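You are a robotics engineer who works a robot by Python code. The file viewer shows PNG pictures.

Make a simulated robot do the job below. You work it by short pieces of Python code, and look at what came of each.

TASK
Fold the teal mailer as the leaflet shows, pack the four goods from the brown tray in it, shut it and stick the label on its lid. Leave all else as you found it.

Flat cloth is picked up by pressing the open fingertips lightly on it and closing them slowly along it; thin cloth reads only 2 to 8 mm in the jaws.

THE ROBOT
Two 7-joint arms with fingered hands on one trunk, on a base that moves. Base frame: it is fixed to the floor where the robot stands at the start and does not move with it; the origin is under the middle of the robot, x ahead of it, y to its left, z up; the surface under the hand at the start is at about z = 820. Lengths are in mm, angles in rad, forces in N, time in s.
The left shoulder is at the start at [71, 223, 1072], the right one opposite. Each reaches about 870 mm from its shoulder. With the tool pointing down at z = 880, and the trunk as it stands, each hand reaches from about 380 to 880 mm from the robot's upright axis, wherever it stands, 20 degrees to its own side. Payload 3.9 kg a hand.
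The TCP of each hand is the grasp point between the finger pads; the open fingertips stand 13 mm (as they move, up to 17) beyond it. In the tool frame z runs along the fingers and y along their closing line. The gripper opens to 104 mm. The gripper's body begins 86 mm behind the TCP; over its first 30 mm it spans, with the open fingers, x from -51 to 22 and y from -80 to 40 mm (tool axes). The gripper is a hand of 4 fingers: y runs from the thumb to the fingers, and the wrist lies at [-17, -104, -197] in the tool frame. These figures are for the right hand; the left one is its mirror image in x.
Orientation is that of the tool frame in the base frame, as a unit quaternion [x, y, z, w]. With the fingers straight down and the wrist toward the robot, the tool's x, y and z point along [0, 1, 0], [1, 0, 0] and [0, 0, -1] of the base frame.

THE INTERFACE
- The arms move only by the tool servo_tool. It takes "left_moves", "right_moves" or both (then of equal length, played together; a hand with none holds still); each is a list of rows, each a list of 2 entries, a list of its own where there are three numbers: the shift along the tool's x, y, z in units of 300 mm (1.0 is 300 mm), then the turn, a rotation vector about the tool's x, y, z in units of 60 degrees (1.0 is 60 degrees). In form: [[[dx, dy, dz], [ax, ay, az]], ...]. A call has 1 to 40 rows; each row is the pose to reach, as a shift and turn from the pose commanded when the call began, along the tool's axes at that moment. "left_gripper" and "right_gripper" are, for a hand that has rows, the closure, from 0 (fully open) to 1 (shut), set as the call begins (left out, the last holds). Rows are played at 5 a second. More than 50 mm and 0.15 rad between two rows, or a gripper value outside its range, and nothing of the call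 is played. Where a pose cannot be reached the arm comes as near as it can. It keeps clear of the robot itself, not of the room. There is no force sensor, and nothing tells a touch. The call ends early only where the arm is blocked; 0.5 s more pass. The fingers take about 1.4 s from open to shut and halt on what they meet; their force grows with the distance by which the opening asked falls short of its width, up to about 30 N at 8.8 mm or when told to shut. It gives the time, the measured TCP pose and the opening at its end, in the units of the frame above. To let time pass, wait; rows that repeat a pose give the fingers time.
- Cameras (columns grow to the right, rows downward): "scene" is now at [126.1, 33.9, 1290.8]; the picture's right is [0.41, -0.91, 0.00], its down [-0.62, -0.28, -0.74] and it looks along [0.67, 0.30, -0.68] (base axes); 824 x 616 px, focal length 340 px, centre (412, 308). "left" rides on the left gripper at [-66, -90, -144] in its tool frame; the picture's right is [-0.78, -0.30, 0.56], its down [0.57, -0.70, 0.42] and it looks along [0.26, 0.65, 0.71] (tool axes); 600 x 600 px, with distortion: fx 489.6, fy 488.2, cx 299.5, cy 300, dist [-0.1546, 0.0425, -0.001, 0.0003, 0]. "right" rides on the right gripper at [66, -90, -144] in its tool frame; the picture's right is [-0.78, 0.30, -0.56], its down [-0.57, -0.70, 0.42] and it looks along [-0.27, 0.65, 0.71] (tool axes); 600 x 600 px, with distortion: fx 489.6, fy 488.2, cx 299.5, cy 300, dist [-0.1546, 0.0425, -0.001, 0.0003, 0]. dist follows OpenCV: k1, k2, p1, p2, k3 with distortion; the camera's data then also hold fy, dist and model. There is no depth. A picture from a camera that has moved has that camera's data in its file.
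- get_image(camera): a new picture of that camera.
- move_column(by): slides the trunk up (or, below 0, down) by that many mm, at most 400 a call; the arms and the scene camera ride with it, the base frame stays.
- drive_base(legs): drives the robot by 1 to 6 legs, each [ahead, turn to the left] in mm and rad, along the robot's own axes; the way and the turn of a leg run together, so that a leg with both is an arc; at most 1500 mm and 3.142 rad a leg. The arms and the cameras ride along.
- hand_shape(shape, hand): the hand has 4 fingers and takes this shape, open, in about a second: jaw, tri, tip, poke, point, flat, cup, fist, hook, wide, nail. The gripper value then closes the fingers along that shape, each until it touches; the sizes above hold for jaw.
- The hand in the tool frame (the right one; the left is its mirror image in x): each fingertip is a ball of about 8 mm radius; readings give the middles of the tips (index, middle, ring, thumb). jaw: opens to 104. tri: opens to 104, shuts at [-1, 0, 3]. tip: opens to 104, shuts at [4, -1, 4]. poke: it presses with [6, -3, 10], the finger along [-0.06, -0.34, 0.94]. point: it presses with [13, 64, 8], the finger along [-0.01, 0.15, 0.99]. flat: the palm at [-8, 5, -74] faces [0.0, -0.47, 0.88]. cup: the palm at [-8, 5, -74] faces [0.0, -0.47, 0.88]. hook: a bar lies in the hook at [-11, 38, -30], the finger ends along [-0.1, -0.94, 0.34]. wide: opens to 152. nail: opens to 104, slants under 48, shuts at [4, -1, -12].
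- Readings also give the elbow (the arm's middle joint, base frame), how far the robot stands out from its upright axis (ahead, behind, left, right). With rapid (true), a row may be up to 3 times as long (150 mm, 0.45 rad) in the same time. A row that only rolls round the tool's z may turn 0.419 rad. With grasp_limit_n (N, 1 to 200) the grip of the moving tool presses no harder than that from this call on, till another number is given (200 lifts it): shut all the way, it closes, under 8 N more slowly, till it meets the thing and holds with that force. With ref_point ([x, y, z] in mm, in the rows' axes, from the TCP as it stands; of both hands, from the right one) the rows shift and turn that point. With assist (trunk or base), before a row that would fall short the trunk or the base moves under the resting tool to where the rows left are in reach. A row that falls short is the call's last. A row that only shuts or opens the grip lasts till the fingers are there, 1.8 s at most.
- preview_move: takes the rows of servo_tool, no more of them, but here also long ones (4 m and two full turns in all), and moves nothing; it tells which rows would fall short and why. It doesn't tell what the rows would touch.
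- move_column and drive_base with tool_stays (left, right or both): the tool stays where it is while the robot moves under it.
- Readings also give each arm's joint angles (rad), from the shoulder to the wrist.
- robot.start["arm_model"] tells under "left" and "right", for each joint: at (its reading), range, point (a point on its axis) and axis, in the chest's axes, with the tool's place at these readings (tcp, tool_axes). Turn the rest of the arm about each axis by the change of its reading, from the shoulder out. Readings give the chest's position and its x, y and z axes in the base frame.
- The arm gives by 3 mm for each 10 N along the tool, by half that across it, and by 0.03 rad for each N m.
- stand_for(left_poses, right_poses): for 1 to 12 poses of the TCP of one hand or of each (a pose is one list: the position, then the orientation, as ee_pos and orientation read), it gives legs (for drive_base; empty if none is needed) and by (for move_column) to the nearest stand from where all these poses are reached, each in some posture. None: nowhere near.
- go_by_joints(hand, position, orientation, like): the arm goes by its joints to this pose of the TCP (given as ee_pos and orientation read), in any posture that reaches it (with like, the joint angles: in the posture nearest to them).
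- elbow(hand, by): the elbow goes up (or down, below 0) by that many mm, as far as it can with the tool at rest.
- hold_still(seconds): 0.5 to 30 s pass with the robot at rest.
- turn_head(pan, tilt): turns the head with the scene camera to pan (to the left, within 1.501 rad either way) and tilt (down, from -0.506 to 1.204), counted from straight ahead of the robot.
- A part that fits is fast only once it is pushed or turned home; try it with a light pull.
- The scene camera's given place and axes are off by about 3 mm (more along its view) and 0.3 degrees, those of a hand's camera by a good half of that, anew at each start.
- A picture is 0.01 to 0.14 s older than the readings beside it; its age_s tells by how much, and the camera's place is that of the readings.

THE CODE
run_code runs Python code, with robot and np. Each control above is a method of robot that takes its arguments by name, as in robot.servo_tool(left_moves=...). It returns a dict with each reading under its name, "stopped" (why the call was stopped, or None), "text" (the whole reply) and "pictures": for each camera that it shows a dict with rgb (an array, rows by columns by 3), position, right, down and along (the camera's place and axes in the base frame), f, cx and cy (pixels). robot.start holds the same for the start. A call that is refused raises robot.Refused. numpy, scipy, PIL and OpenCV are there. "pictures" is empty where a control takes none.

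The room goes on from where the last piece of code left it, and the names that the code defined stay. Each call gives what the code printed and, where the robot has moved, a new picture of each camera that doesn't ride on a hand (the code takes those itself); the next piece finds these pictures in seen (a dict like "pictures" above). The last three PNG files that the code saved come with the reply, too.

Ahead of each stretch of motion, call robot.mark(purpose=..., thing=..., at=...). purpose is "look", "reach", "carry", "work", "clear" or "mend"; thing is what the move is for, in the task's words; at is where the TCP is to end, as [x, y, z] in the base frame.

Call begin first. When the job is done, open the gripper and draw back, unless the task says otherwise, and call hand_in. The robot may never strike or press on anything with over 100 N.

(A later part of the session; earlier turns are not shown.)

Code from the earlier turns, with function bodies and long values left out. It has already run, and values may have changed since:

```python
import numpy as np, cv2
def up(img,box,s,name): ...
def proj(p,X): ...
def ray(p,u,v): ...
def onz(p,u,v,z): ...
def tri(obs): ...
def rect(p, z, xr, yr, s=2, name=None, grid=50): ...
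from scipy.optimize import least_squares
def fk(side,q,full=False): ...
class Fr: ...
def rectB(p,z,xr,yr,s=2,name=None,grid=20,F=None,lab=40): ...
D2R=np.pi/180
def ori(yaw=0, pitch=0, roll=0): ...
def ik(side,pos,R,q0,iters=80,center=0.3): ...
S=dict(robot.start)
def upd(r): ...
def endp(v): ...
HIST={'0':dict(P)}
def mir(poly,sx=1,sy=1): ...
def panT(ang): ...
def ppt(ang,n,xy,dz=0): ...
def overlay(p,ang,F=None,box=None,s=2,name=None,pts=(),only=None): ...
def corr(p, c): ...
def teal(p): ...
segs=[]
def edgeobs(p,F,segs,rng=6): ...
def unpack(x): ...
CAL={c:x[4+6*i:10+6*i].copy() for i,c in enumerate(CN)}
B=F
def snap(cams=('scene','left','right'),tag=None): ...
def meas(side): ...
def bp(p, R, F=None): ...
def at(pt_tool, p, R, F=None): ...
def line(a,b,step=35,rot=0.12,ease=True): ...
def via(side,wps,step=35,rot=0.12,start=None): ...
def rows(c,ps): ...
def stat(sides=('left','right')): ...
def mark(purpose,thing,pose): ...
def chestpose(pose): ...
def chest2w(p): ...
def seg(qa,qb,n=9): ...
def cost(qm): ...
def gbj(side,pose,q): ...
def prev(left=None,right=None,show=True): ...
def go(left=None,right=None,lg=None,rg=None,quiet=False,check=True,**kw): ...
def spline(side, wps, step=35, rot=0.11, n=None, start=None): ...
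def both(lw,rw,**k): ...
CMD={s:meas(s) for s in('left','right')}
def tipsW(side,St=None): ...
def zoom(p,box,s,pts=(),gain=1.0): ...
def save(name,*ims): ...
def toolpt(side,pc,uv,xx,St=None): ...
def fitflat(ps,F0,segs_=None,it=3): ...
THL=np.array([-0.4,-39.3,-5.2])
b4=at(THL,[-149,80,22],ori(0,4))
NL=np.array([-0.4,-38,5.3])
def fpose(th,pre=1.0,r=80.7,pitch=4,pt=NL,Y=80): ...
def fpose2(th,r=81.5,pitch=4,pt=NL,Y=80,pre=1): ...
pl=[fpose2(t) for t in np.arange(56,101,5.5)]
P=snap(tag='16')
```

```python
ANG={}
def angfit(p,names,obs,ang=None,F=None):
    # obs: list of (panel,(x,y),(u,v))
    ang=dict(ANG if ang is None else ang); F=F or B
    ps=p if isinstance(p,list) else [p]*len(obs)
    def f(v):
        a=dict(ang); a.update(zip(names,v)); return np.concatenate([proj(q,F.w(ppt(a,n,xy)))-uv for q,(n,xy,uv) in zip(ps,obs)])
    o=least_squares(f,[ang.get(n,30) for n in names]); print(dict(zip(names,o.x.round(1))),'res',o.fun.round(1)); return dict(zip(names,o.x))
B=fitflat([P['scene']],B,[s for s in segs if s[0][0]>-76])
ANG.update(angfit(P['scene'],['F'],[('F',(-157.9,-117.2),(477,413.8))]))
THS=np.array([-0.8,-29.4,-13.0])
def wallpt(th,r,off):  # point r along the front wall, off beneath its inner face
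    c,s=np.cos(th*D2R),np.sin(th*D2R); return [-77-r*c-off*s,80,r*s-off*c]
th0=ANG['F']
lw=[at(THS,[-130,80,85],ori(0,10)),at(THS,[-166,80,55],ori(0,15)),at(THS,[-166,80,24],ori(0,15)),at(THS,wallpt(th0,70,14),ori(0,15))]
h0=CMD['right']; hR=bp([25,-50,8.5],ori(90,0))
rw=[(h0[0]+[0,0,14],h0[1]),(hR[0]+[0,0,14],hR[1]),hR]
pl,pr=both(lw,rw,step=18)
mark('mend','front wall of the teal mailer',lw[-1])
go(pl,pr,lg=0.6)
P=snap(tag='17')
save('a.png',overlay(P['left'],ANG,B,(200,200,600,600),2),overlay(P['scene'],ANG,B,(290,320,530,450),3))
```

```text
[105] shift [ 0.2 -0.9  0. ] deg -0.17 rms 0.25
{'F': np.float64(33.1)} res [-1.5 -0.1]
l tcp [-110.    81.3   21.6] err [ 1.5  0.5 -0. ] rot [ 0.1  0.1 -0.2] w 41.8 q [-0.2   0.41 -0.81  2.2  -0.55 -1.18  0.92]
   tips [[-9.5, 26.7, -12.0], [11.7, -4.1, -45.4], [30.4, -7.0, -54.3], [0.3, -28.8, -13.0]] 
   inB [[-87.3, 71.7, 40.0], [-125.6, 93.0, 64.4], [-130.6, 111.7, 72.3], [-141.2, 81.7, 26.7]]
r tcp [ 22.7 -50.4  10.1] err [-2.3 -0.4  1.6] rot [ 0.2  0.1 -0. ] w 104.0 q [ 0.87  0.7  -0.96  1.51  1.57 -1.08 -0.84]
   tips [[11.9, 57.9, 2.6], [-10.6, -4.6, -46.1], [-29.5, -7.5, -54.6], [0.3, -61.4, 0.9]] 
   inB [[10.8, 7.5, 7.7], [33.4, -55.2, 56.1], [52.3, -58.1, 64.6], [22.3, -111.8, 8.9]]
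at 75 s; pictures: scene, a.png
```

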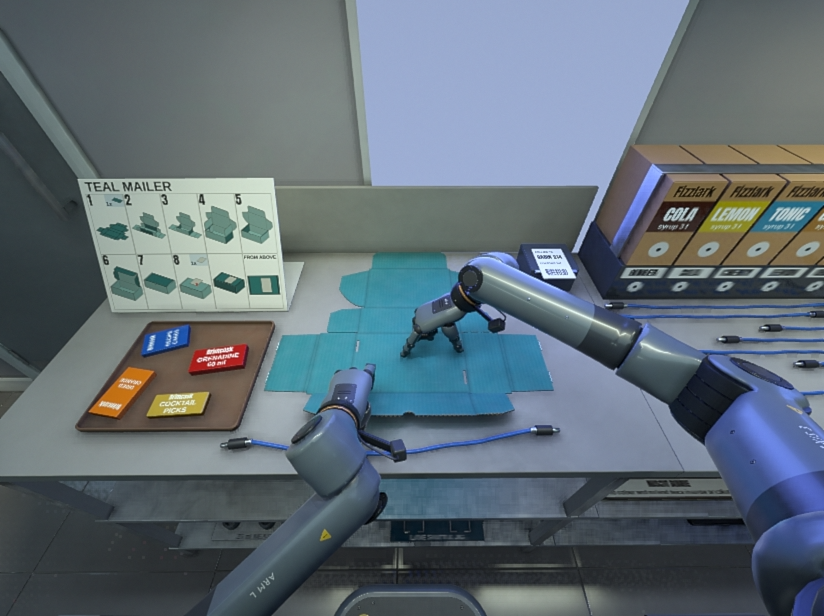

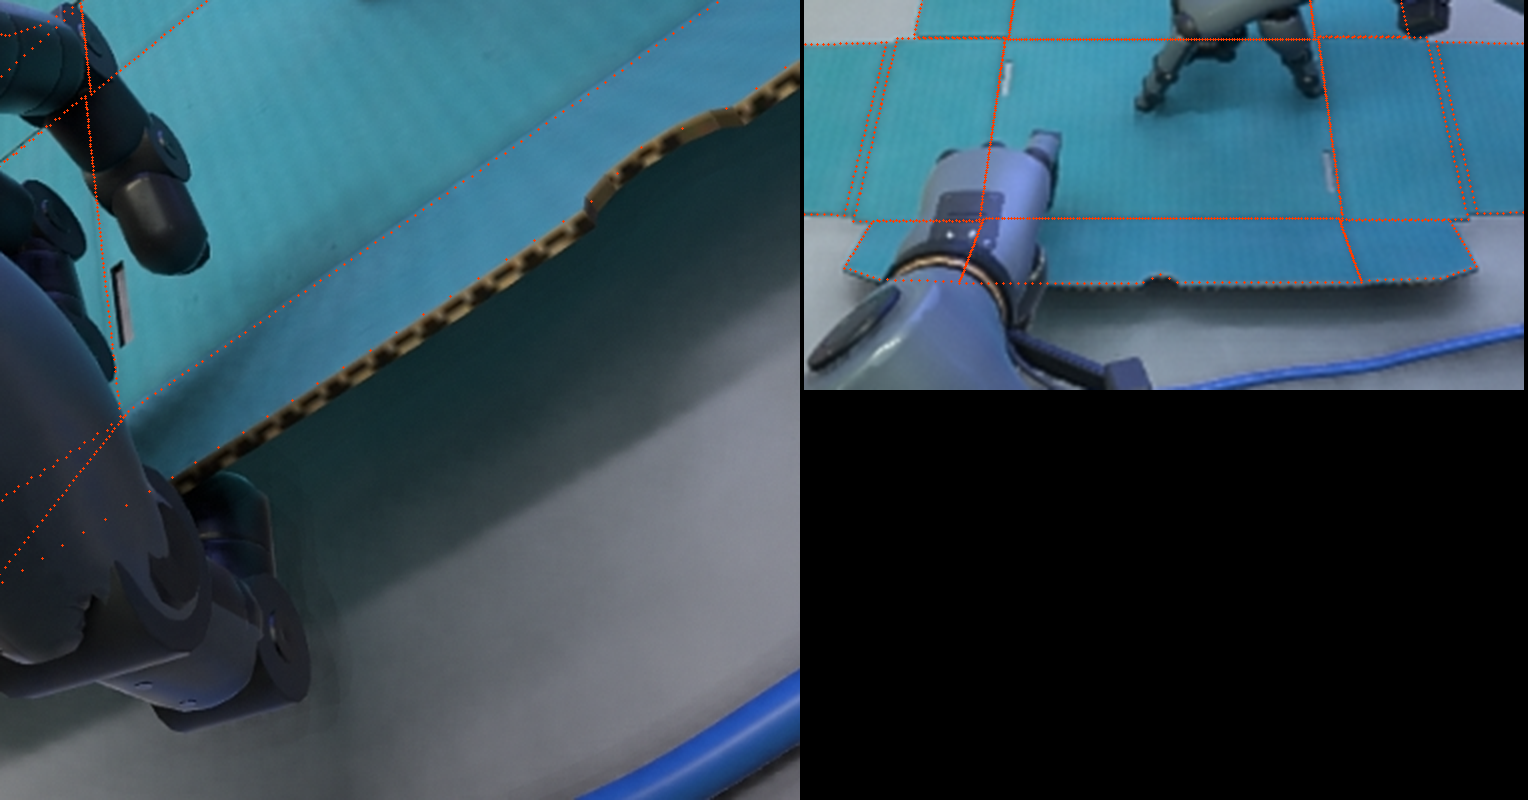

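```python
pl=[at(THS,wallpt(t,np.interp(t,[33,70,135],[70,66,66]),11),ori(0,np.interp(t,[33,135],[15,3]))) for t in np.linspace(40,135,13)]
mark('work','front wall of the teal mailer',pl[-1])
go(pl)
P=snap(tag='18')
i1=overlay(P['scene'],{'F':135},B,(290,300,530,450),3)
pl=[at(THS,wallpt(t,66,11),ori(0,np.interp(t,[33,135],[15,3]))) for t in np.linspace(125,75,6)]
go(pl)
P=snap(tag='19')
save('a.png',i1,overlay(P['scene'],{'F':90},B,(290,300,530,450),3))
save('b.png',overlay(HIST['18']['left'],{'F':135},B,None,1.2),overlay(P['left'],{'F':90},B,None,1.2))
```

```text
l tcp [-8.5 83.  42.7] err [-0.4  2.2 -0.3] rot [-0.1  0.2 -0.1] w 41.8 q [ 0.2   0.26 -0.6   1.96 -0.11 -1.43  0.71]
   tips [[-9.5, 26.7, -12.0], [11.7, -4.1, -45.4], [30.4, -7.0, -54.3], [0.0, -29.9, -12.9]] 
   inB [[17.6, 73.4, 56.0], [-14.8, 94.7, 87.8], [-18.1, 113.5, 96.5], [-39.0, 83.0, 54.1]]
l tcp [-72.8  82.6  51.9] err [ 0.7  1.8 -1.4] rot [ 0.2  0.1 -0.1] w 41.4 q [-0.02  0.34 -0.72  2.19 -0.34 -1.36  0.8 ]
   tips [[-9.5, 26.7, -12.0], [11.7, -4.1, -45.4], [30.4, -7.0, -54.3], [-0.9, -28.4, -12.7]] 
   inB [[-48.6, 73.0, 68.3], [-84.7, 94.2, 95.9], [-89.1, 112.8, 104.2], [-102.9, 81.7, 59.4]]
at 80 s; pictures: scene, a.png, b.png
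```

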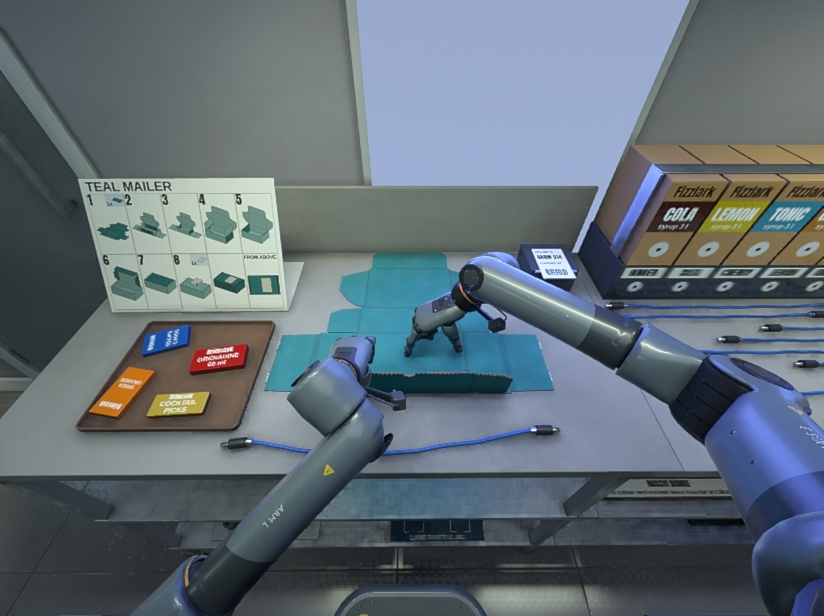

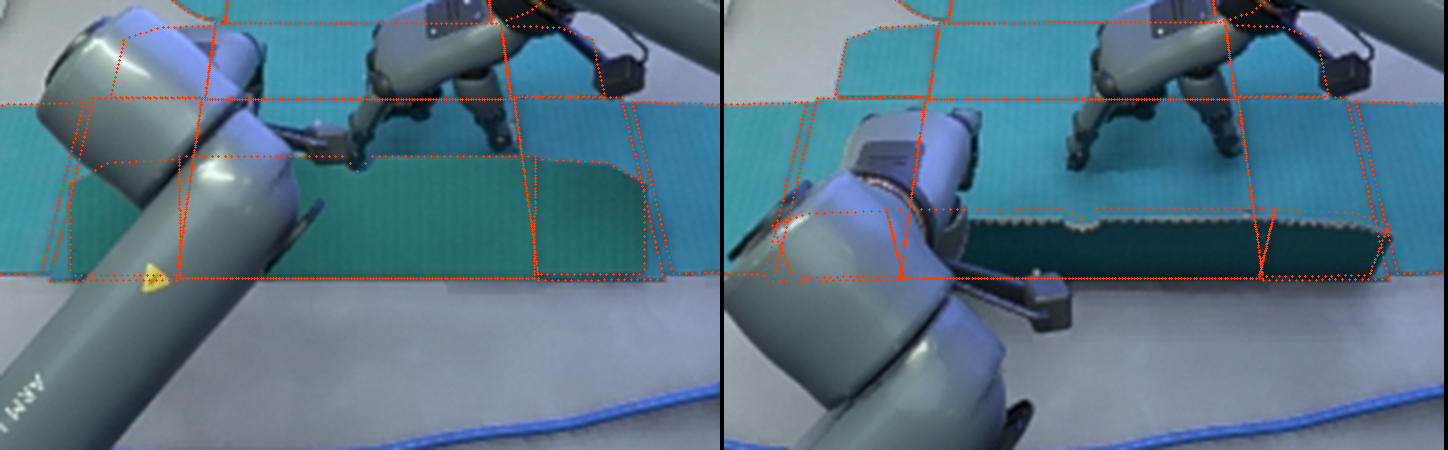

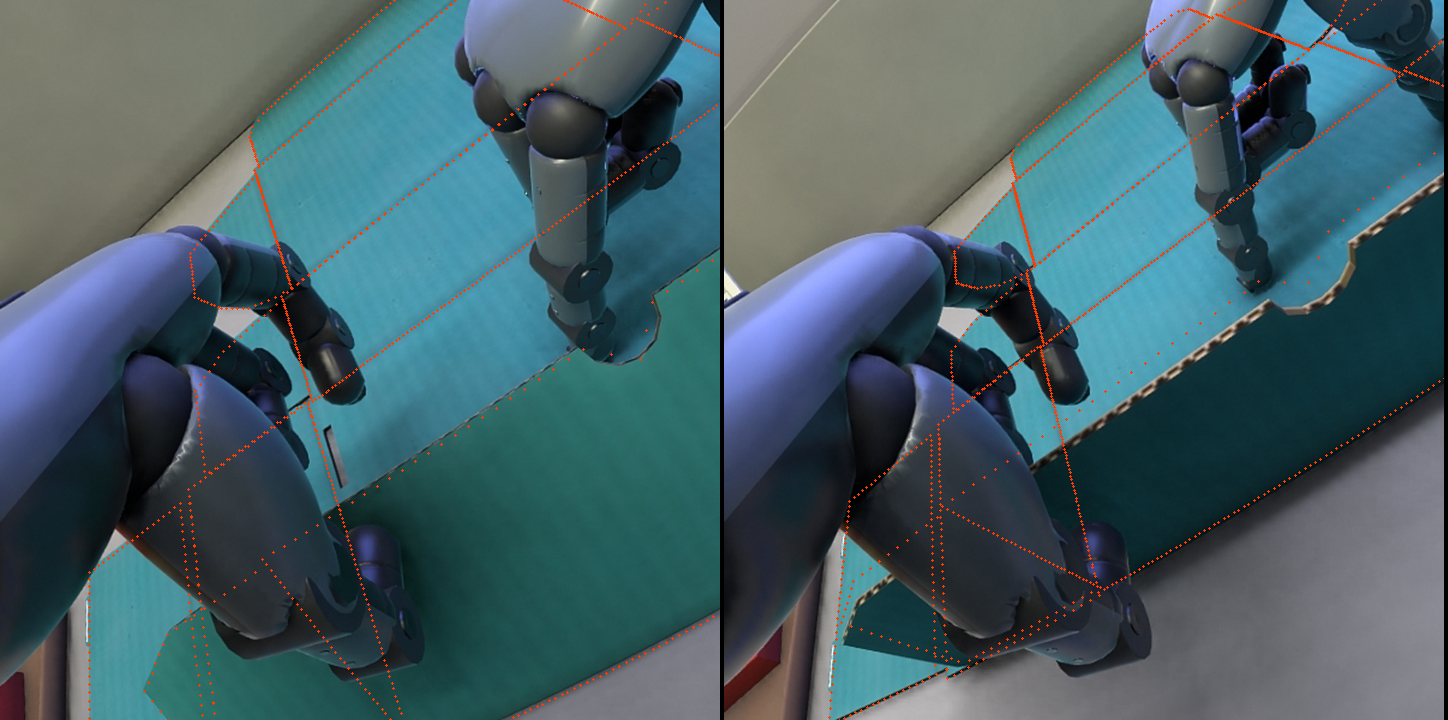

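```python
z2=lambda u,v,s,o=(0,0):((u+.5)/s-.5+o[0],(v+.5)/s-.5+o[1])
angfit(HIST['18']['left'],['F'],[('F',(-157.9,-10),z2(657,293,1.2)),('F',(-157.9,10),z2(572,347,1.2))],{'F':135})
ANG.update(angfit(P['left'],['F'],[('F',(-157.9,-10),z2(1350-724,240,1.2)),('F',(-157.9,10),z2(1268-724,301,1.2))],{'F':85}))
s0=corr(HIST['0']['scene'],CAL['scene']); s1=corr(HIST['1']['scene'],CAL['scene']); l1=corr(HIST['1']['left'],CAL['left'])
for nm,o in [('leaflet top right',[(s0,*z2(932,212,7,(255,75))),(s1,*z2(1192,48,6,(75,170)))]),('bottom right',[(s0,*z2(742,1015,7,(255,75))),(s1,*z2(1272,843,6,(75,170))),(l1,470,231)]),('top left',[(s0,*z2(160,83,7,(255,75))),(s1,*z2(18,55,6,(75,170)))]),
  ('disp top front right',[(s0,*z2(668,437,7,(560,210))),(s1,*z2(1358,165,4,(240,230)))]),('label front right',[(s0,*z2(580,470,7,(560,210))),(s1,*z2(1345,195,4,(240,230)))]),('label back right',[(s0,*z2(628,273,7,(560,210))),(s1,*z2(1287,75,4,(240,230)))])]:
    X,e=tri(o); print(nm,B.l(X).round(1),e)
def ikB(side,pose,q0=None,dx=0,dz=0):
    p,R=chestpose(pose); q,e,m=ik(side,p-[dx,0,dz],R,S[side+'_joint angles'] if q0 is None else q0,40)
    pts=fk(side,q,True)[2]+[dx,0,dz]; return q,e,m,np.array([B.l(chest2w(v)) for v in pts])
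for dx,dz in[(0,0),(0,-70),(45,0),(45,-50)]:
    print(dx,dz)
    for nm,side,po in[('hook','left',at(NL,[186,157,-2],ori(-46,4))),('under','left',at(THS,[185,120,10],ori(-50,15))),('ph2a','right',at([12,58,3],[150,-115,70],ori(75,25))),('ph2b','right',at([12,58,3],[10,-100,75],ori(85,15)))]:
        q,e,m,pts=ikB(side,po,dx=dx,dz=dz); print('  ',nm,round(e),round(m,2),q.round(1),'wrist',pts[5].round(),'elbow',pts[3].round())
```

```text
{'F': np.float64(136.2)} res [-6.   6.8  7.8  1.2]
{'F': np.float64(84.9)} res [-4.7  4.9  3.2 -2.6]
leaflet top right [293.5 294.4 264.7] [array([ 0.1, -0.2]), array([-0.1,  0.2])]
bottom right [144.  294.    5.4] [array([-0.3, -0.1]), array([0.6, 0. ]), array([-0.5,  0.3])]
top left [284.1 710.  266.2] [array([ 0.1, -0.1]), array([-0.1,  0.2])]
disp top front right [ 210.9 -412.    73.7] [array([-0.8,  0.6]), array([ 0.4, -0.6])]
label front right [ 183.1 -394.4   72.9] [array([-0.3,  0.3]), array([ 0.2, -0.3])]
label back right [ 292.6 -391.6   78.4] [array([ 0.1, -0.1]), array([-0.1,  0.1])]
0 0
   hook 0 0.65 [ 1.   0.4 -0.7  0.7  1.3 -0.9 -0.6] wrist [142. 227. 195.] elbow [-201.  258.  268.]
   under 0 0.82 [ 0.9  0.4 -0.7  0.9  1.4 -0.7 -0.8] wrist [121. 223. 168.] elbow [-219.  280.  243.]
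   ph2a 0 0.73 [ 0.9  0.5 -0.4  0.8  1.8 -1.3 -1.4] wrist [ 118. -346.  182.] elbow [-227. -325.  253.]
   ph2b 0 0.85 [ 0.6  0.9 -0.6  1.6  1.8 -1.2 -1.1] wrist [  20. -310.  226.] elbow [-311. -428.  248.]
0 -70
   hook 0 0.88 [ 1.   0.5 -0.6  0.9  1.2 -1.  -0.5] wrist [142. 227. 195.] elbow [-205.  287.  203.]
   under 0 0.91 [ 0.9  0.5 -0.6  1.1  1.3 -0.8 -0.6] wrist [121. 223. 168.] elbow [-222.  305.  181.]
   ph2a 0 0.74 [ 0.9  0.6 -0.4  1.   1.8 -1.3 -1.2] wrist [ 118. -346.  182.] elbow [-235. -354.  196.]
   ph2b 0 0.8 [ 0.7  1.  -0.5  1.7  1.9 -1.2 -1. ] wrist [  20. -310.  226.] elbow [-306. -441.  206.]
45 0
   hook 0 0.94 [ 0.8  0.5 -0.7  1.1  1.2 -0.9 -0.4] wrist [142. 227. 195.] elbow [-196.  319.  230.]
   under 0 0.98 [ 0.8  0.6 -0.7  1.2  1.3 -0.7 -0.5] wrist [121. 223. 168.] elbow [-210.  332.  220.]
   ph2a 0 0.83 [ 0.7  0.7 -0.4  1.2  1.8 -1.2 -1.2] wrist [ 118. -346.  182.] elbow [-231. -374.  224.]
   ph2b 0 0.69 [ 0.5  1.  -0.5  1.8  1.9 -1.1 -1. ] wrist [  20. -310.  226.] elbow [-301. -454.  253.]
45 -50
   hook 0 0.99 [ 0.8  0.6 -0.6  1.2  1.1 -1.  -0.3] wrist [142. 227. 195.] elbow [-194.  330.  191.]
   under 0 1.02 [ 0.8  0.6 -0.7  1.3  1.2 -0.8 -0.4] wrist [121. 223. 168.] elbow [-211.  342.  177.]
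   ph2a 0 0.82 [ 0.7  0.7 -0.4  1.3  1.8 -1.2 -1.1] wrist [ 118. -346.  182.] elbow [-232. -390.  189.]
   ph2b 0 0.63 [ 0.5  1.1 -0.5  1.9  1.9 -1.1 -0.9] wrist [  20. -310.  226.] elbow [-297. -463.  223.]
at 80 s; pictures: none, as the robot has not moved
```

```python
fw=lambda t:at(THS,wallpt(t,66,11),ori(0,np.interp(t,[33,135],[15,3])))
pl=[fw(t) for t in [87,99,111,123,134,141,145,145,135,120,105,92]]
mark('work','front wall of the teal mailer',fw(145))
go(pl,quiet=True)
hk=np.array([199,167.5]); yw=-52; dn=np.array([np.cos(yw*D2R),np.sin(yw*D2R)])
w1=at(THS,[-92,82,105],ori(0,5)); w2=bp([20,120,100],ori(-25,5)); w3=at(NL,[*(hk-7*dn),25],ori(yw,4))
mark('reach','lid of the teal mailer',w3)
go(spline('left',[w1,w2,w3]),lg=0.42)
P=snap(tag='20')
save('a.png',overlay(P['left'],ANG,B,(200,250,600,600),2.2,pts=[B.w([*hk,0])]),overlay(P['scene'],{'F':92},B,(290,270,530,420),3))
```

```text
l tcp [216.9 144.4  32.9] err [-1.3  0.7 -0.1] rot [0.1 0.2 0.3] w 60.2 q [ 1.15  0.29 -0.37  0.44  1.18 -1.02 -0.92]
   tips [[-10.6, 37.1, -4.3], [11.7, -4.1, -45.4], [30.4, -7.0, -54.3], [-0.3, -39.4, -5.0]] 
   inB [[231.3, 109.0, 39.6], [221.7, 157.2, 77.9], [234.3, 171.5, 86.5], [192.1, 175.3, 35.3]]
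at 88 s; pictures: scene, a.png
```

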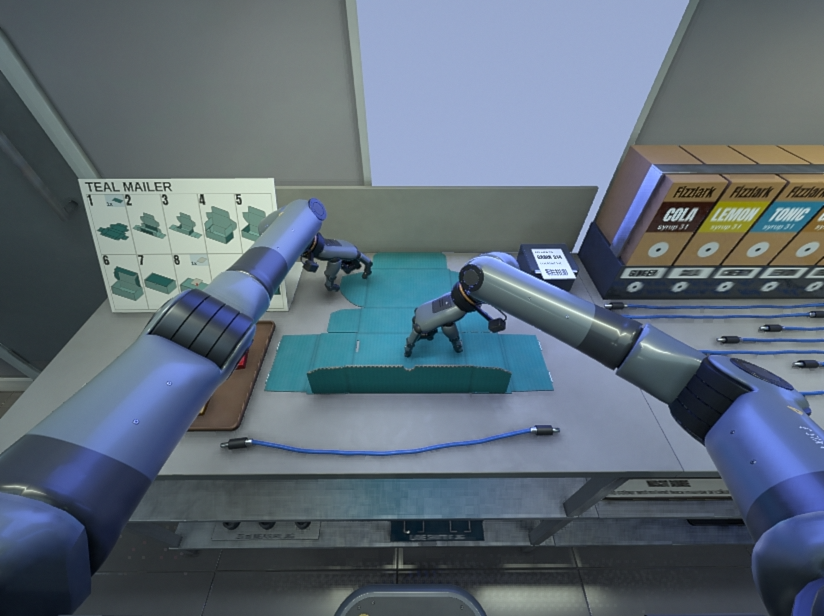

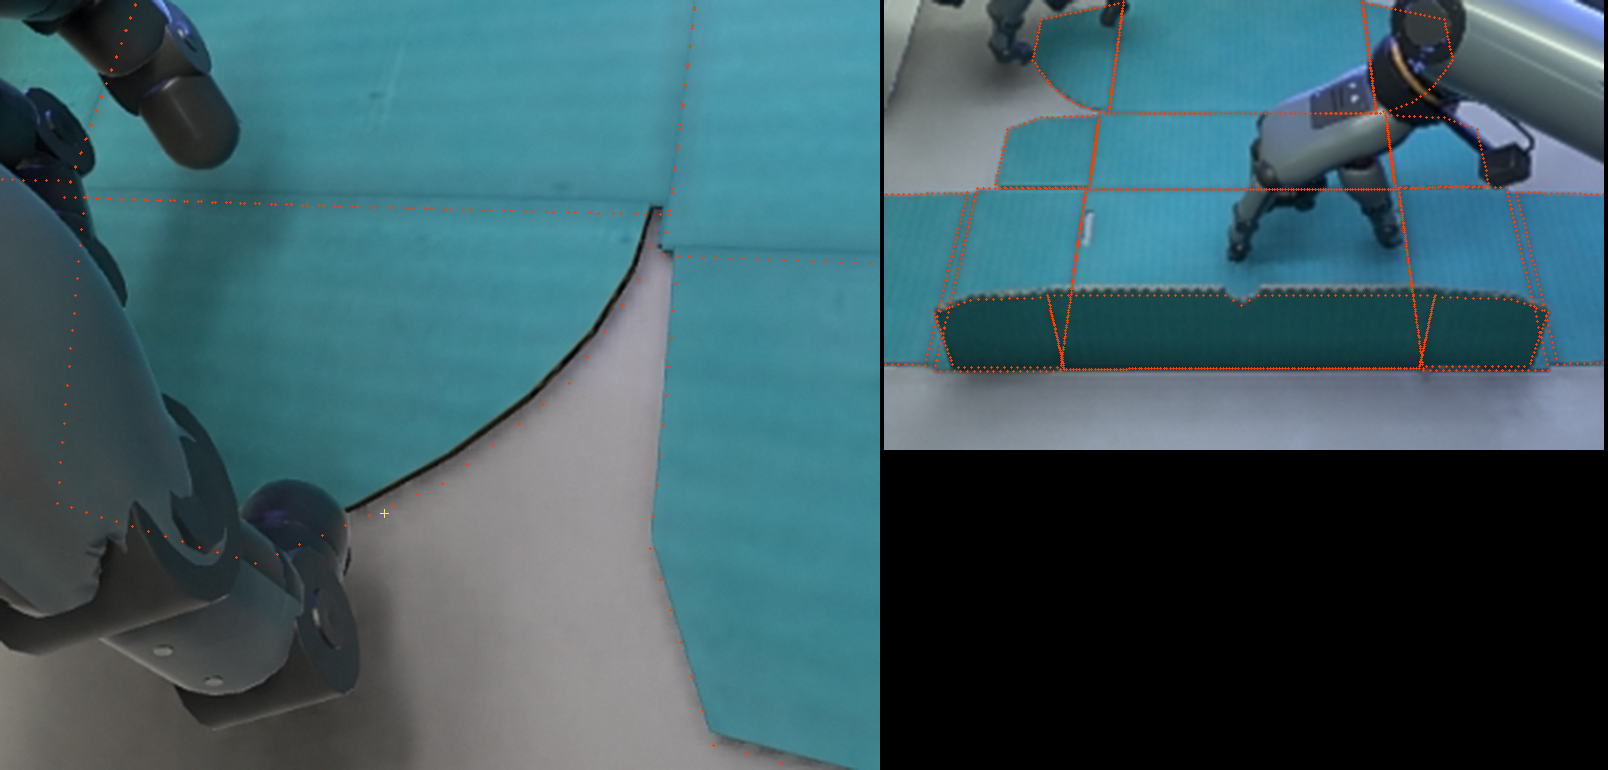

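```python
ANG['F']=95
E=[B.l(onz(P['left'],*z2(u,v,2.2,(200,250)),B.o[2]))[:2] for u,v in[(352,505),(452,451),(528,394),(450,197)]]; print(np.round(E,1))
tn=(E[0]-E[1])/np.linalg.norm(E[0]-E[1]); hk=E[0]+tn*((hk-E[0])@tn); yw=np.degrees(np.arctan2(-tn[0],tn[1])); dn=np.array([tn[1],-tn[0]]); print(hk,yw)
YC=E[3][1]
def wpose(e,pre=7.5):
    l=hk[1]-YC; c,s=np.cos(e*D2R),np.sin(e*D2R)
    p=np.array([hk[0],YC+l*c,-1.5+l*s]); d=np.array([dn[0],dn[1]*c,dn[1]*s*0.3])
    return at(NL,p+pre*d,ori(yw,4))
d1=at(NL,[*(hk-6*dn),4],ori(yw,4)); d2=at(NL,[*(hk-5*dn),-2.8],ori(yw,4)); d3=at(NL,[*(hk+8*dn),-2.8],ori(yw,4))
pl=via('left',[(*d1,8),(*d2,3.5),(*d3,2.7)]); hR=bp([25,-50,5],ori(90,0)); pr=line(CMD['right'],hR,step=1.2)
mark('work','lid of the teal mailer',d3)
go(pl,pr)
P=snap(tag='21')
save('a.png',overlay(P['left'],ANG,B,(200,250,600,600),2.2,pts=[B.w([*hk,0])]))
```

```text
[[205.6 167.4]
 [189.  154.9]
 [177.5 143.3]
 [200.5 107.2]]
[201.44753924 164.24397459] -53.06798479104972
left hand would fall short: row 2, 3, 4, 5, 6, 7, 8, 9, 10 (row 2: the arm is stretched; short by 7.0 mm and 0.0 rad; the last pose is in reach with the trunk moved by -100.0 mm; with assist the robot looks for a place from which the rows are in reach)
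Traceback (most recent call last):
  File "code35", line 13, in <module>
    go(pl,pr)
    ~~^^^^^^^
  File "code16", line 17, in go
    if check and not prev(left,right,show=False): raise RuntimeError('preview falls short; nothing moved')
                                                  ^^^^^^^^^^^^^^^^^^^^^^^^^^^^^^^^^^^^^^^^^^^^^^^^^^^^^^^^
RuntimeError: preview falls short; nothing moved
at 88 s; pictures: scene
```

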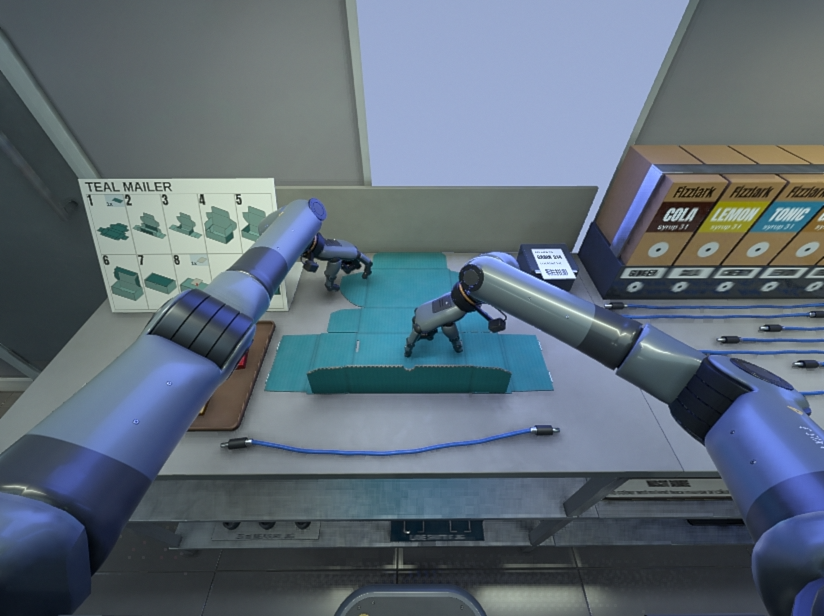

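```python
mark('reach','lid of the teal mailer',CMD['left'])
r=upd(robot.drive_base(legs=[[45,0]],tool_stays='both'))
stat(); print(S['robot x, y, heading'],S['chest position'])
P=snap(tag='21')
B=fitflat([P['scene']],B,[s for s in segs if s[0][0]>-76])
save('a.png',overlay(P['left'],ANG,B,(200,250,600,600),2.2,pts=[B.w([*hk,0])]))
```

```text
l tcp [216.7 145.4  32.4] err [-1.5  1.8 -0.6] rot [0.1 0.2 0.3] w 60.2 q [ 0.81  0.42 -0.39  1.06  1.06 -1.11 -0.63]
   tips [[-10.6, 37.1, -4.3], [11.7, -4.1, -45.4], [30.4, -7.0, -54.3], [-0.3, -39.4, -5.0]] 
   inB [[231.1, 110.0, 39.1], [221.5, 158.3, 77.4], [234.1, 172.6, 86.0], [191.9, 176.4, 34.8]]
r tcp [ 22.9 -48.8  12.4] err [-2.1  1.2  3.9] rot [0.9 0.2 0.3] w 97.3 q [ 0.78  0.79 -0.96  1.73  1.52 -1.03 -0.74]
   tips [[10.8, 50.4, 4.8], [-10.6, -4.6, -46.1], [-29.5, -7.5, -54.6], [-0.2, -59.9, 0.8]] 
   inB [[11.9, 1.6, 8.4], [33.7, -54.1, 58.3], [52.7, -57.1, 66.7], [23.4, -108.7, 10.6]]
[175.7, 342.6, -0.186] [175.1, 341.2, 1202.3]
[111] shift [-0.3 -0.2  0. ] deg 0.09 rms 0.3
at 90 s; pictures: scene, a.png
```

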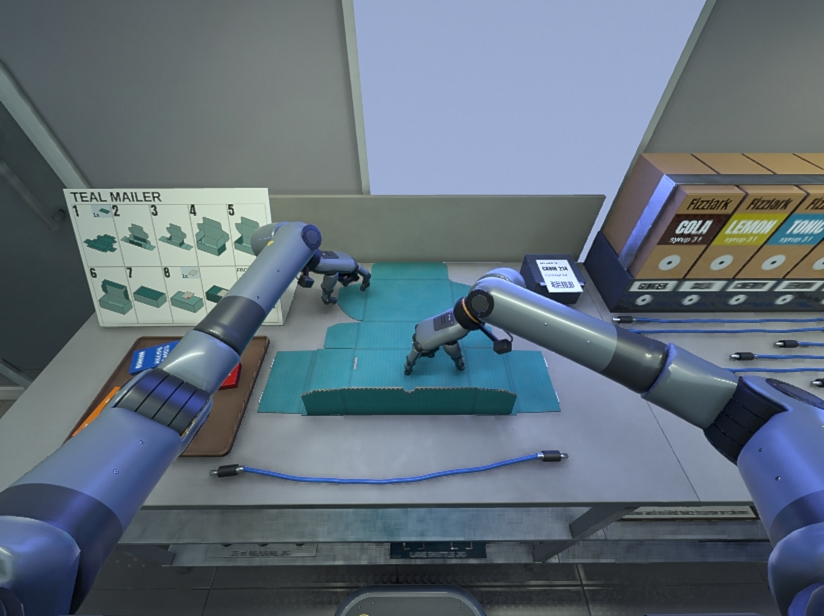

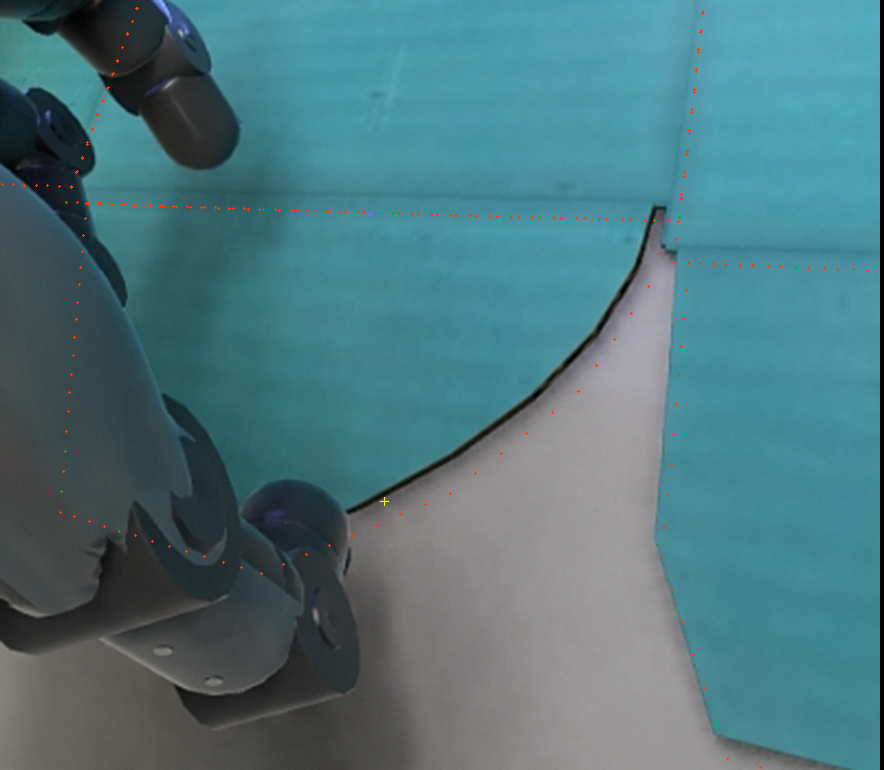

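```python
CMD['left']=meas('left')
E=[B.l(onz(P['left'],*z2(u,v,2.2,(200,250)),B.o[2]))[:2] for u,v in[(352,507),(452,453),(528,397),(450,197)]]; print(np.round(E,1))
tn=(E[0]-E[1])/np.linalg.norm(E[0]-E[1]); hk=E[0]+tn*((hk-E[0])@tn); yw=np.degrees(np.arctan2(-tn[0],tn[1])); dn=np.array([tn[1],-tn[0]]); print(hk,yw); YC=E[3][1]
d1=at(NL,[*(hk-6*dn),4],ori(yw,4)); d2=at(NL,[*(hk-5*dn),-2.8],ori(yw,4)); d3=at(NL,[*(hk+8*dn),-2.8],ori(yw,4))
pl=via('left',[(*d1,8),(*d2,3.5),(*d3,2.7)])
mark('work','lid of the teal mailer',d3)
go(pl)
P=snap(tag='22'); stat(('right',))
save('a.png',overlay(P['left'],ANG,B,(200,250,600,600),2.2,pts=[B.w([*hk,0])]))
```

```text
[[207.4 166.4]
 [190.8 153.9]
 [179.2 142.6]
 [202.2 106. ]]
[202.55196448 162.76980701] -53.15997439124609
l tcp [226.6 130.6   8. ] err [-3.6  4.   2.8] rot [0.7 0.4 0.5] w 60.8 q [ 0.9   0.35 -0.42  0.86  1.08 -1.04 -0.72]
   tips [[-10.6, 37.1, -4.3], [11.7, -4.1, -45.4], [30.4, -7.0, -54.3], [-0.8, -42.2, -3.9]] 
   inB [[240.5, 94.9, 14.3], [231.8, 142.9, 53.1], [244.6, 156.9, 61.8], [200.2, 163.7, 9.5]]
r tcp [ 22.2 -48.4  13.2] err [-3.   1.4  4.7] rot [0.8 0.1 0.3] w 99.4 q [ 0.78  0.79 -0.96  1.73  1.52 -1.03 -0.74]
   tips [[11.6, 58.3, 2.9], [-10.6, -4.6, -46.1], [-29.5, -7.5, -54.6], [-0.2, -59.9, 0.8]] 
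   inB [[10.4, 9.9, 11.1], [32.9, -53.6, 59.2], [51.8, -56.6, 67.6], [22.6, -108.3, 11.5]]
at 93 s; pictures: scene, a.png
```

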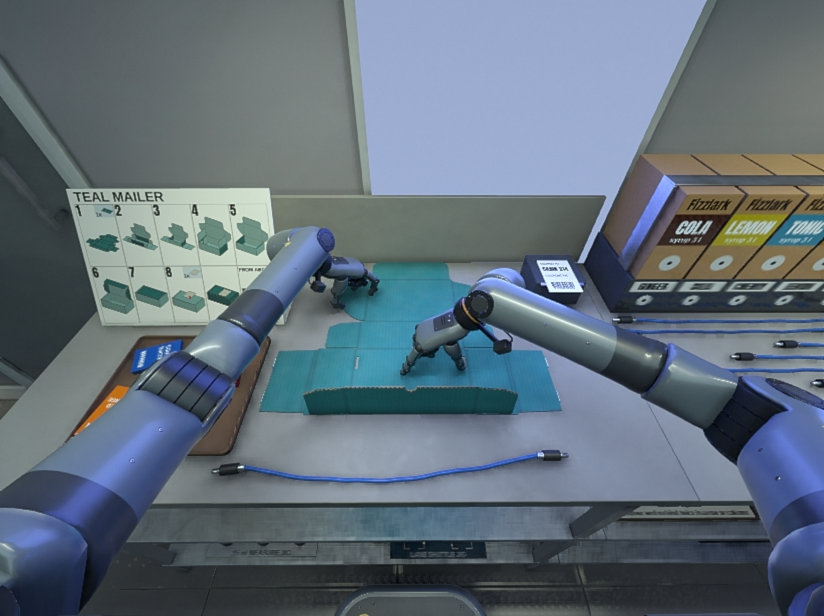

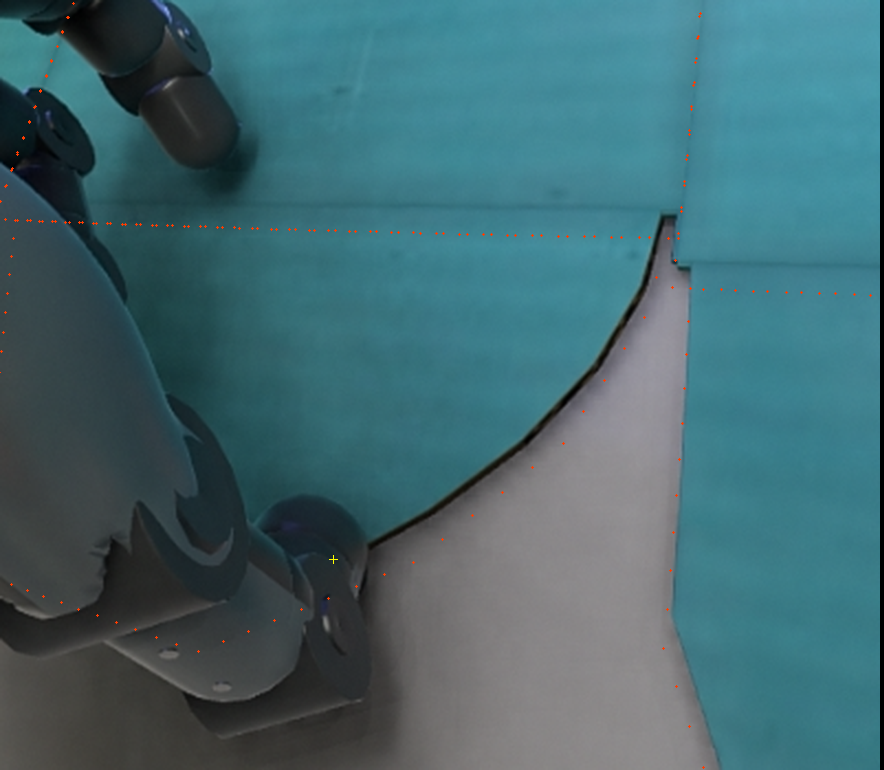

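```python
CMD['right']=meas('right'); hR=bp([23,-49,6],ori(90,0))
mark('work','floor of the teal mailer',hR)
go(None,line(CMD['right'],hR,step=2.5))
hk=hk+1.3*dn; YC-=1.3
pl=[wpose(e,8) for e in[2,5,8,11,15,20,25]]
mark('work','lid of the teal mailer',pl[-1])
go(pl)
P=snap(tag='23')
save('a.png',overlay(P['left'],{**ANG,'wL':25},B,(200,250,600,600),2.2))
```

```text
r tcp [ 22.4 -48.9  10.4] err [-0.6  0.1  4.4] rot [ 0.4 -0.1  0.2] w 99.3 q [ 0.78  0.78 -0.97  1.72  1.51 -1.03 -0.74]
   tips [[11.6, 58.3, 2.9], [-10.6, -4.6, -46.1], [-29.5, -7.5, -54.6], [0.1, -60.6, 1.1]] 
   inB [[10.6, 9.4, 7.8], [32.9, -53.7, 56.4], [51.8, -56.6, 65.0], [22.5, -109.5, 8.9]]
l tcp [230.  121.4  29.9] err [-1.   0.6  0.1] rot [-0.1 -0.   0.2] w 59.9 q [ 0.89  0.36 -0.41  0.93  1.07 -1.08 -0.68]
   tips [[-10.6, 37.1, -4.3], [11.7, -4.1, -45.4], [30.4, -7.0, -54.3], [-0.5, -38.0, -4.6]] 
   inB [[243.6, 85.7, 36.8], [234.9, 134.3, 74.8], [247.7, 148.4, 83.5], [206.5, 151.6, 31.7]]
at 97 s; pictures: scene, a.png
```

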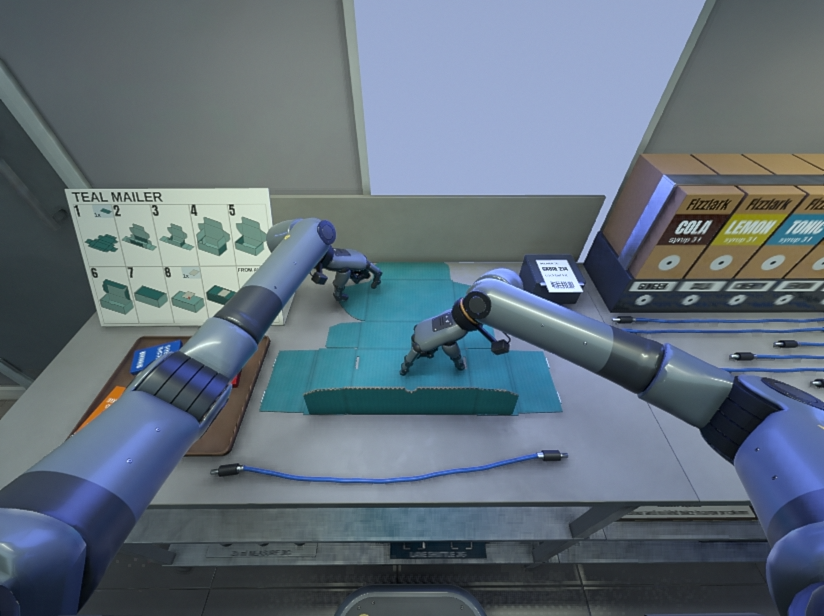

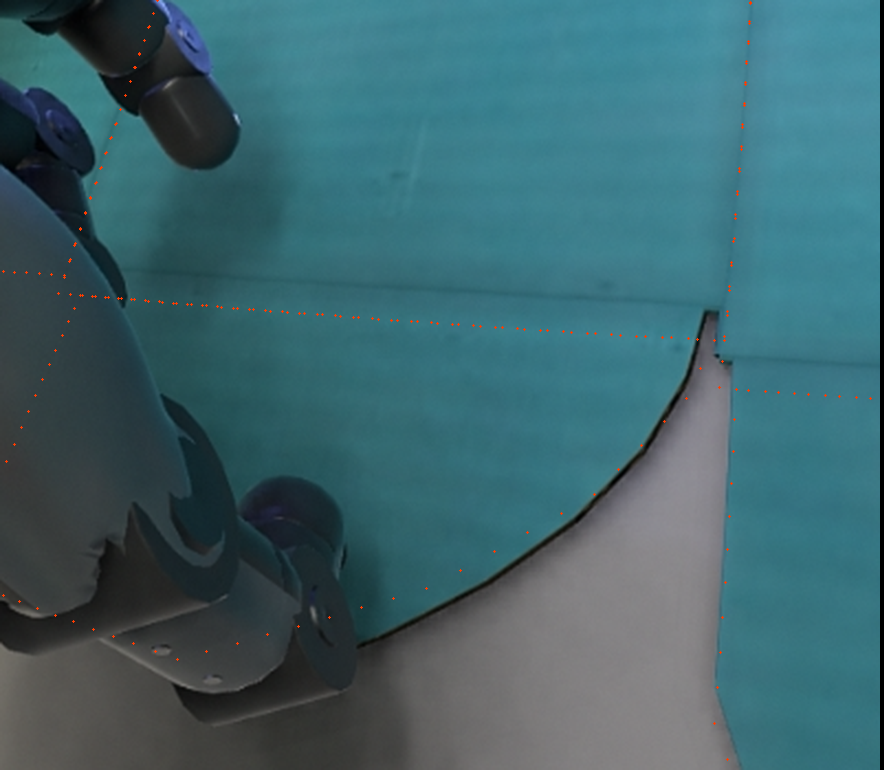

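```python
sgs=[s for s in segs if s[0][0]>-76]
for t in('21','22','23'):
    Bn=fitflat([HIST[t]['scene']],B,sgs)
    p=HIST[t]['left']
    uv={'21':[(657,208),(712,732)],'22':[(665,215),(679,623)],'23':[(708,312),(716,686)]}[t]
    print('  ',[B.l(onz(p,*z2(u,v,2.2,(200,250)),B.o[2]))[:2].round(1) for u,v in uv], Bn.l(B.w([159.9,109.7,0])).round(1))
B=Bn
save('a.png',overlay(P['scene'],ANG,B,(250,240,580,430),4))
```

```text
[111] shift [ 0. -0.  0.] deg 0.0 rms 0.3
   [array([162.2, 107.5]), array([142.4, 186.7])] [159.9 109.7   0. ]
[113] shift [ 0.2 -1.5  0. ] deg 0.11 rms 0.35
   [array([160.6, 106.2]), array([151.9, 161.3])] [159.9 110.9   0. ]
[105] shift [-0.3 -3.3  0. ] deg -0.28 rms 0.27
   [array([161.3, 105.2]), array([153.8, 159.7])] [159.7 113.8   0. ]
at 97 s; pictures: a.png
```

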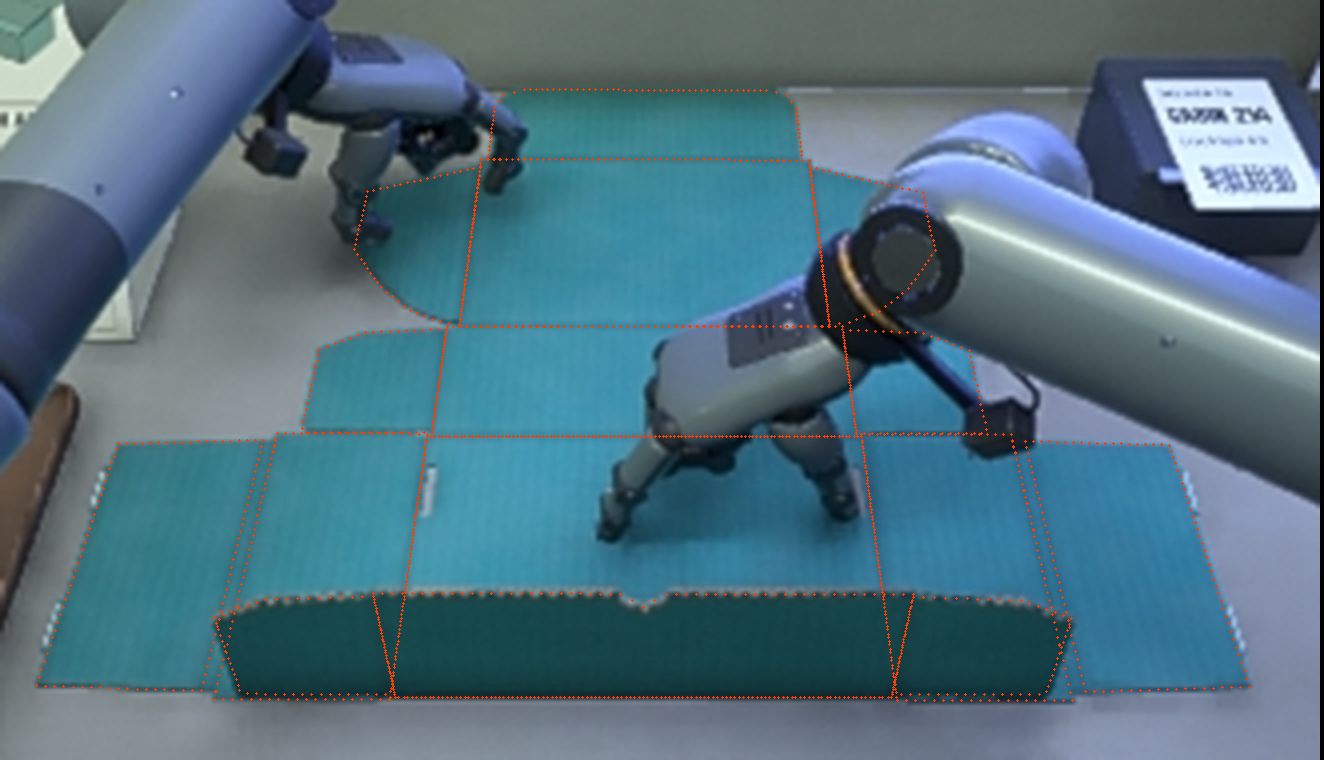

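```python
E=[B.l(onz(P['left'],*z2(u,v,2.2,(200,250)),B.o[2]))[:2] for u,v in[(362,643),(490,580),(579,516),(450,289)]]; print(np.round(E,1))
tn=(E[0]-E[1])/np.linalg.norm(E[0]-E[1]); hk=E[1]+tn*11; yw=np.degrees(np.arctan2(-tn[0],tn[1])); dn=np.array([tn[1],-tn[0]]); print(hk,yw); YC=E[3][1]
d0=at(NL,[*(hk-4*dn),14],ori(yw,4)); d1=at(NL,[*(hk-6*dn),4],ori(yw,4)); d2=at(NL,[*(hk-5*dn),-2.8],ori(yw,4)); d3=at(NL,[*(hk+11*dn),-2.8],ori(yw,4))
pl=via('left',[(*d0,10),(*d1,8),(*d2,3.5),(*d3,3)])
mark('mend','lid of the teal mailer',d3)
go(pl)
P=snap(tag='24'); stat(('right',))
i1=overlay(P['left'],ANG,B,(250,330,600,600),2.2,pts=[B.w([*hk,0])])
go([wpose(e,11) for e in[1,3,5,7,9]])
P=snap(tag='25')
save('a.png',i1,overlay(P['left'],ANG,B,(250,330,600,600),2.2,pts=[B.w([*hk,0])]))
```

```text
[[209.1 170.1]
 [189.3 155.7]
 [176.8 143.5]
 [207.  107.5]]
[198.18964645 162.20301889] -53.94985223369443
l tcp [224.7 126.2   8. ] err [-2.4  3.   2.8] rot [0.3 0.5 0.2] w 60.6 q [ 0.9   0.34 -0.42  0.86  1.09 -1.05 -0.74]
   tips [[-10.6, 37.1, -4.3], [11.7, -4.1, -45.4], [30.4, -7.0, -54.3], [-1.0, -41.7, -3.7]] 
   inB [[237.9, 90.3, 14.5], [230.2, 138.7, 53.0], [243.3, 152.6, 61.6], [199.2, 159.4, 9.1]]
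r tcp [ 24.9 -42.   11.7] err [1.4 3.6 5.7] rot [ 0.9 -0.   0.3] w 98.8 q [ 0.78  0.78 -0.96  1.72  1.51 -1.03 -0.74]
   tips [[10.7, 51.0, 5.1], [-10.6, -4.6, -46.1], [-29.5, -7.5, -54.6], [0.7, -58.8, 1.7]] 
   inB [[13.7, 9.0, 7.4], [35.5, -47.2, 57.7], [54.5, -50.0, 66.2], [24.8, -100.7, 9.0]]
l tcp [226.6 124.1  15.4] err [-0.5  1.5  0.8] rot [-0.2 -0.  -0.2] w 60.2 q [ 0.89  0.34 -0.41  0.89  1.09 -1.06 -0.73]
   tips [[-10.6, 37.1, -4.3], [11.7, -4.1, -45.4], [30.4, -7.0, -54.3], [-0.4, -39.1, -4.8]] 
   inB [[239.5, 88.2, 22.4], [231.8, 137.0, 60.3], [244.9, 150.9, 68.9], [203.2, 155.8, 17.3]]
at 103 s; pictures: scene, a.png
```

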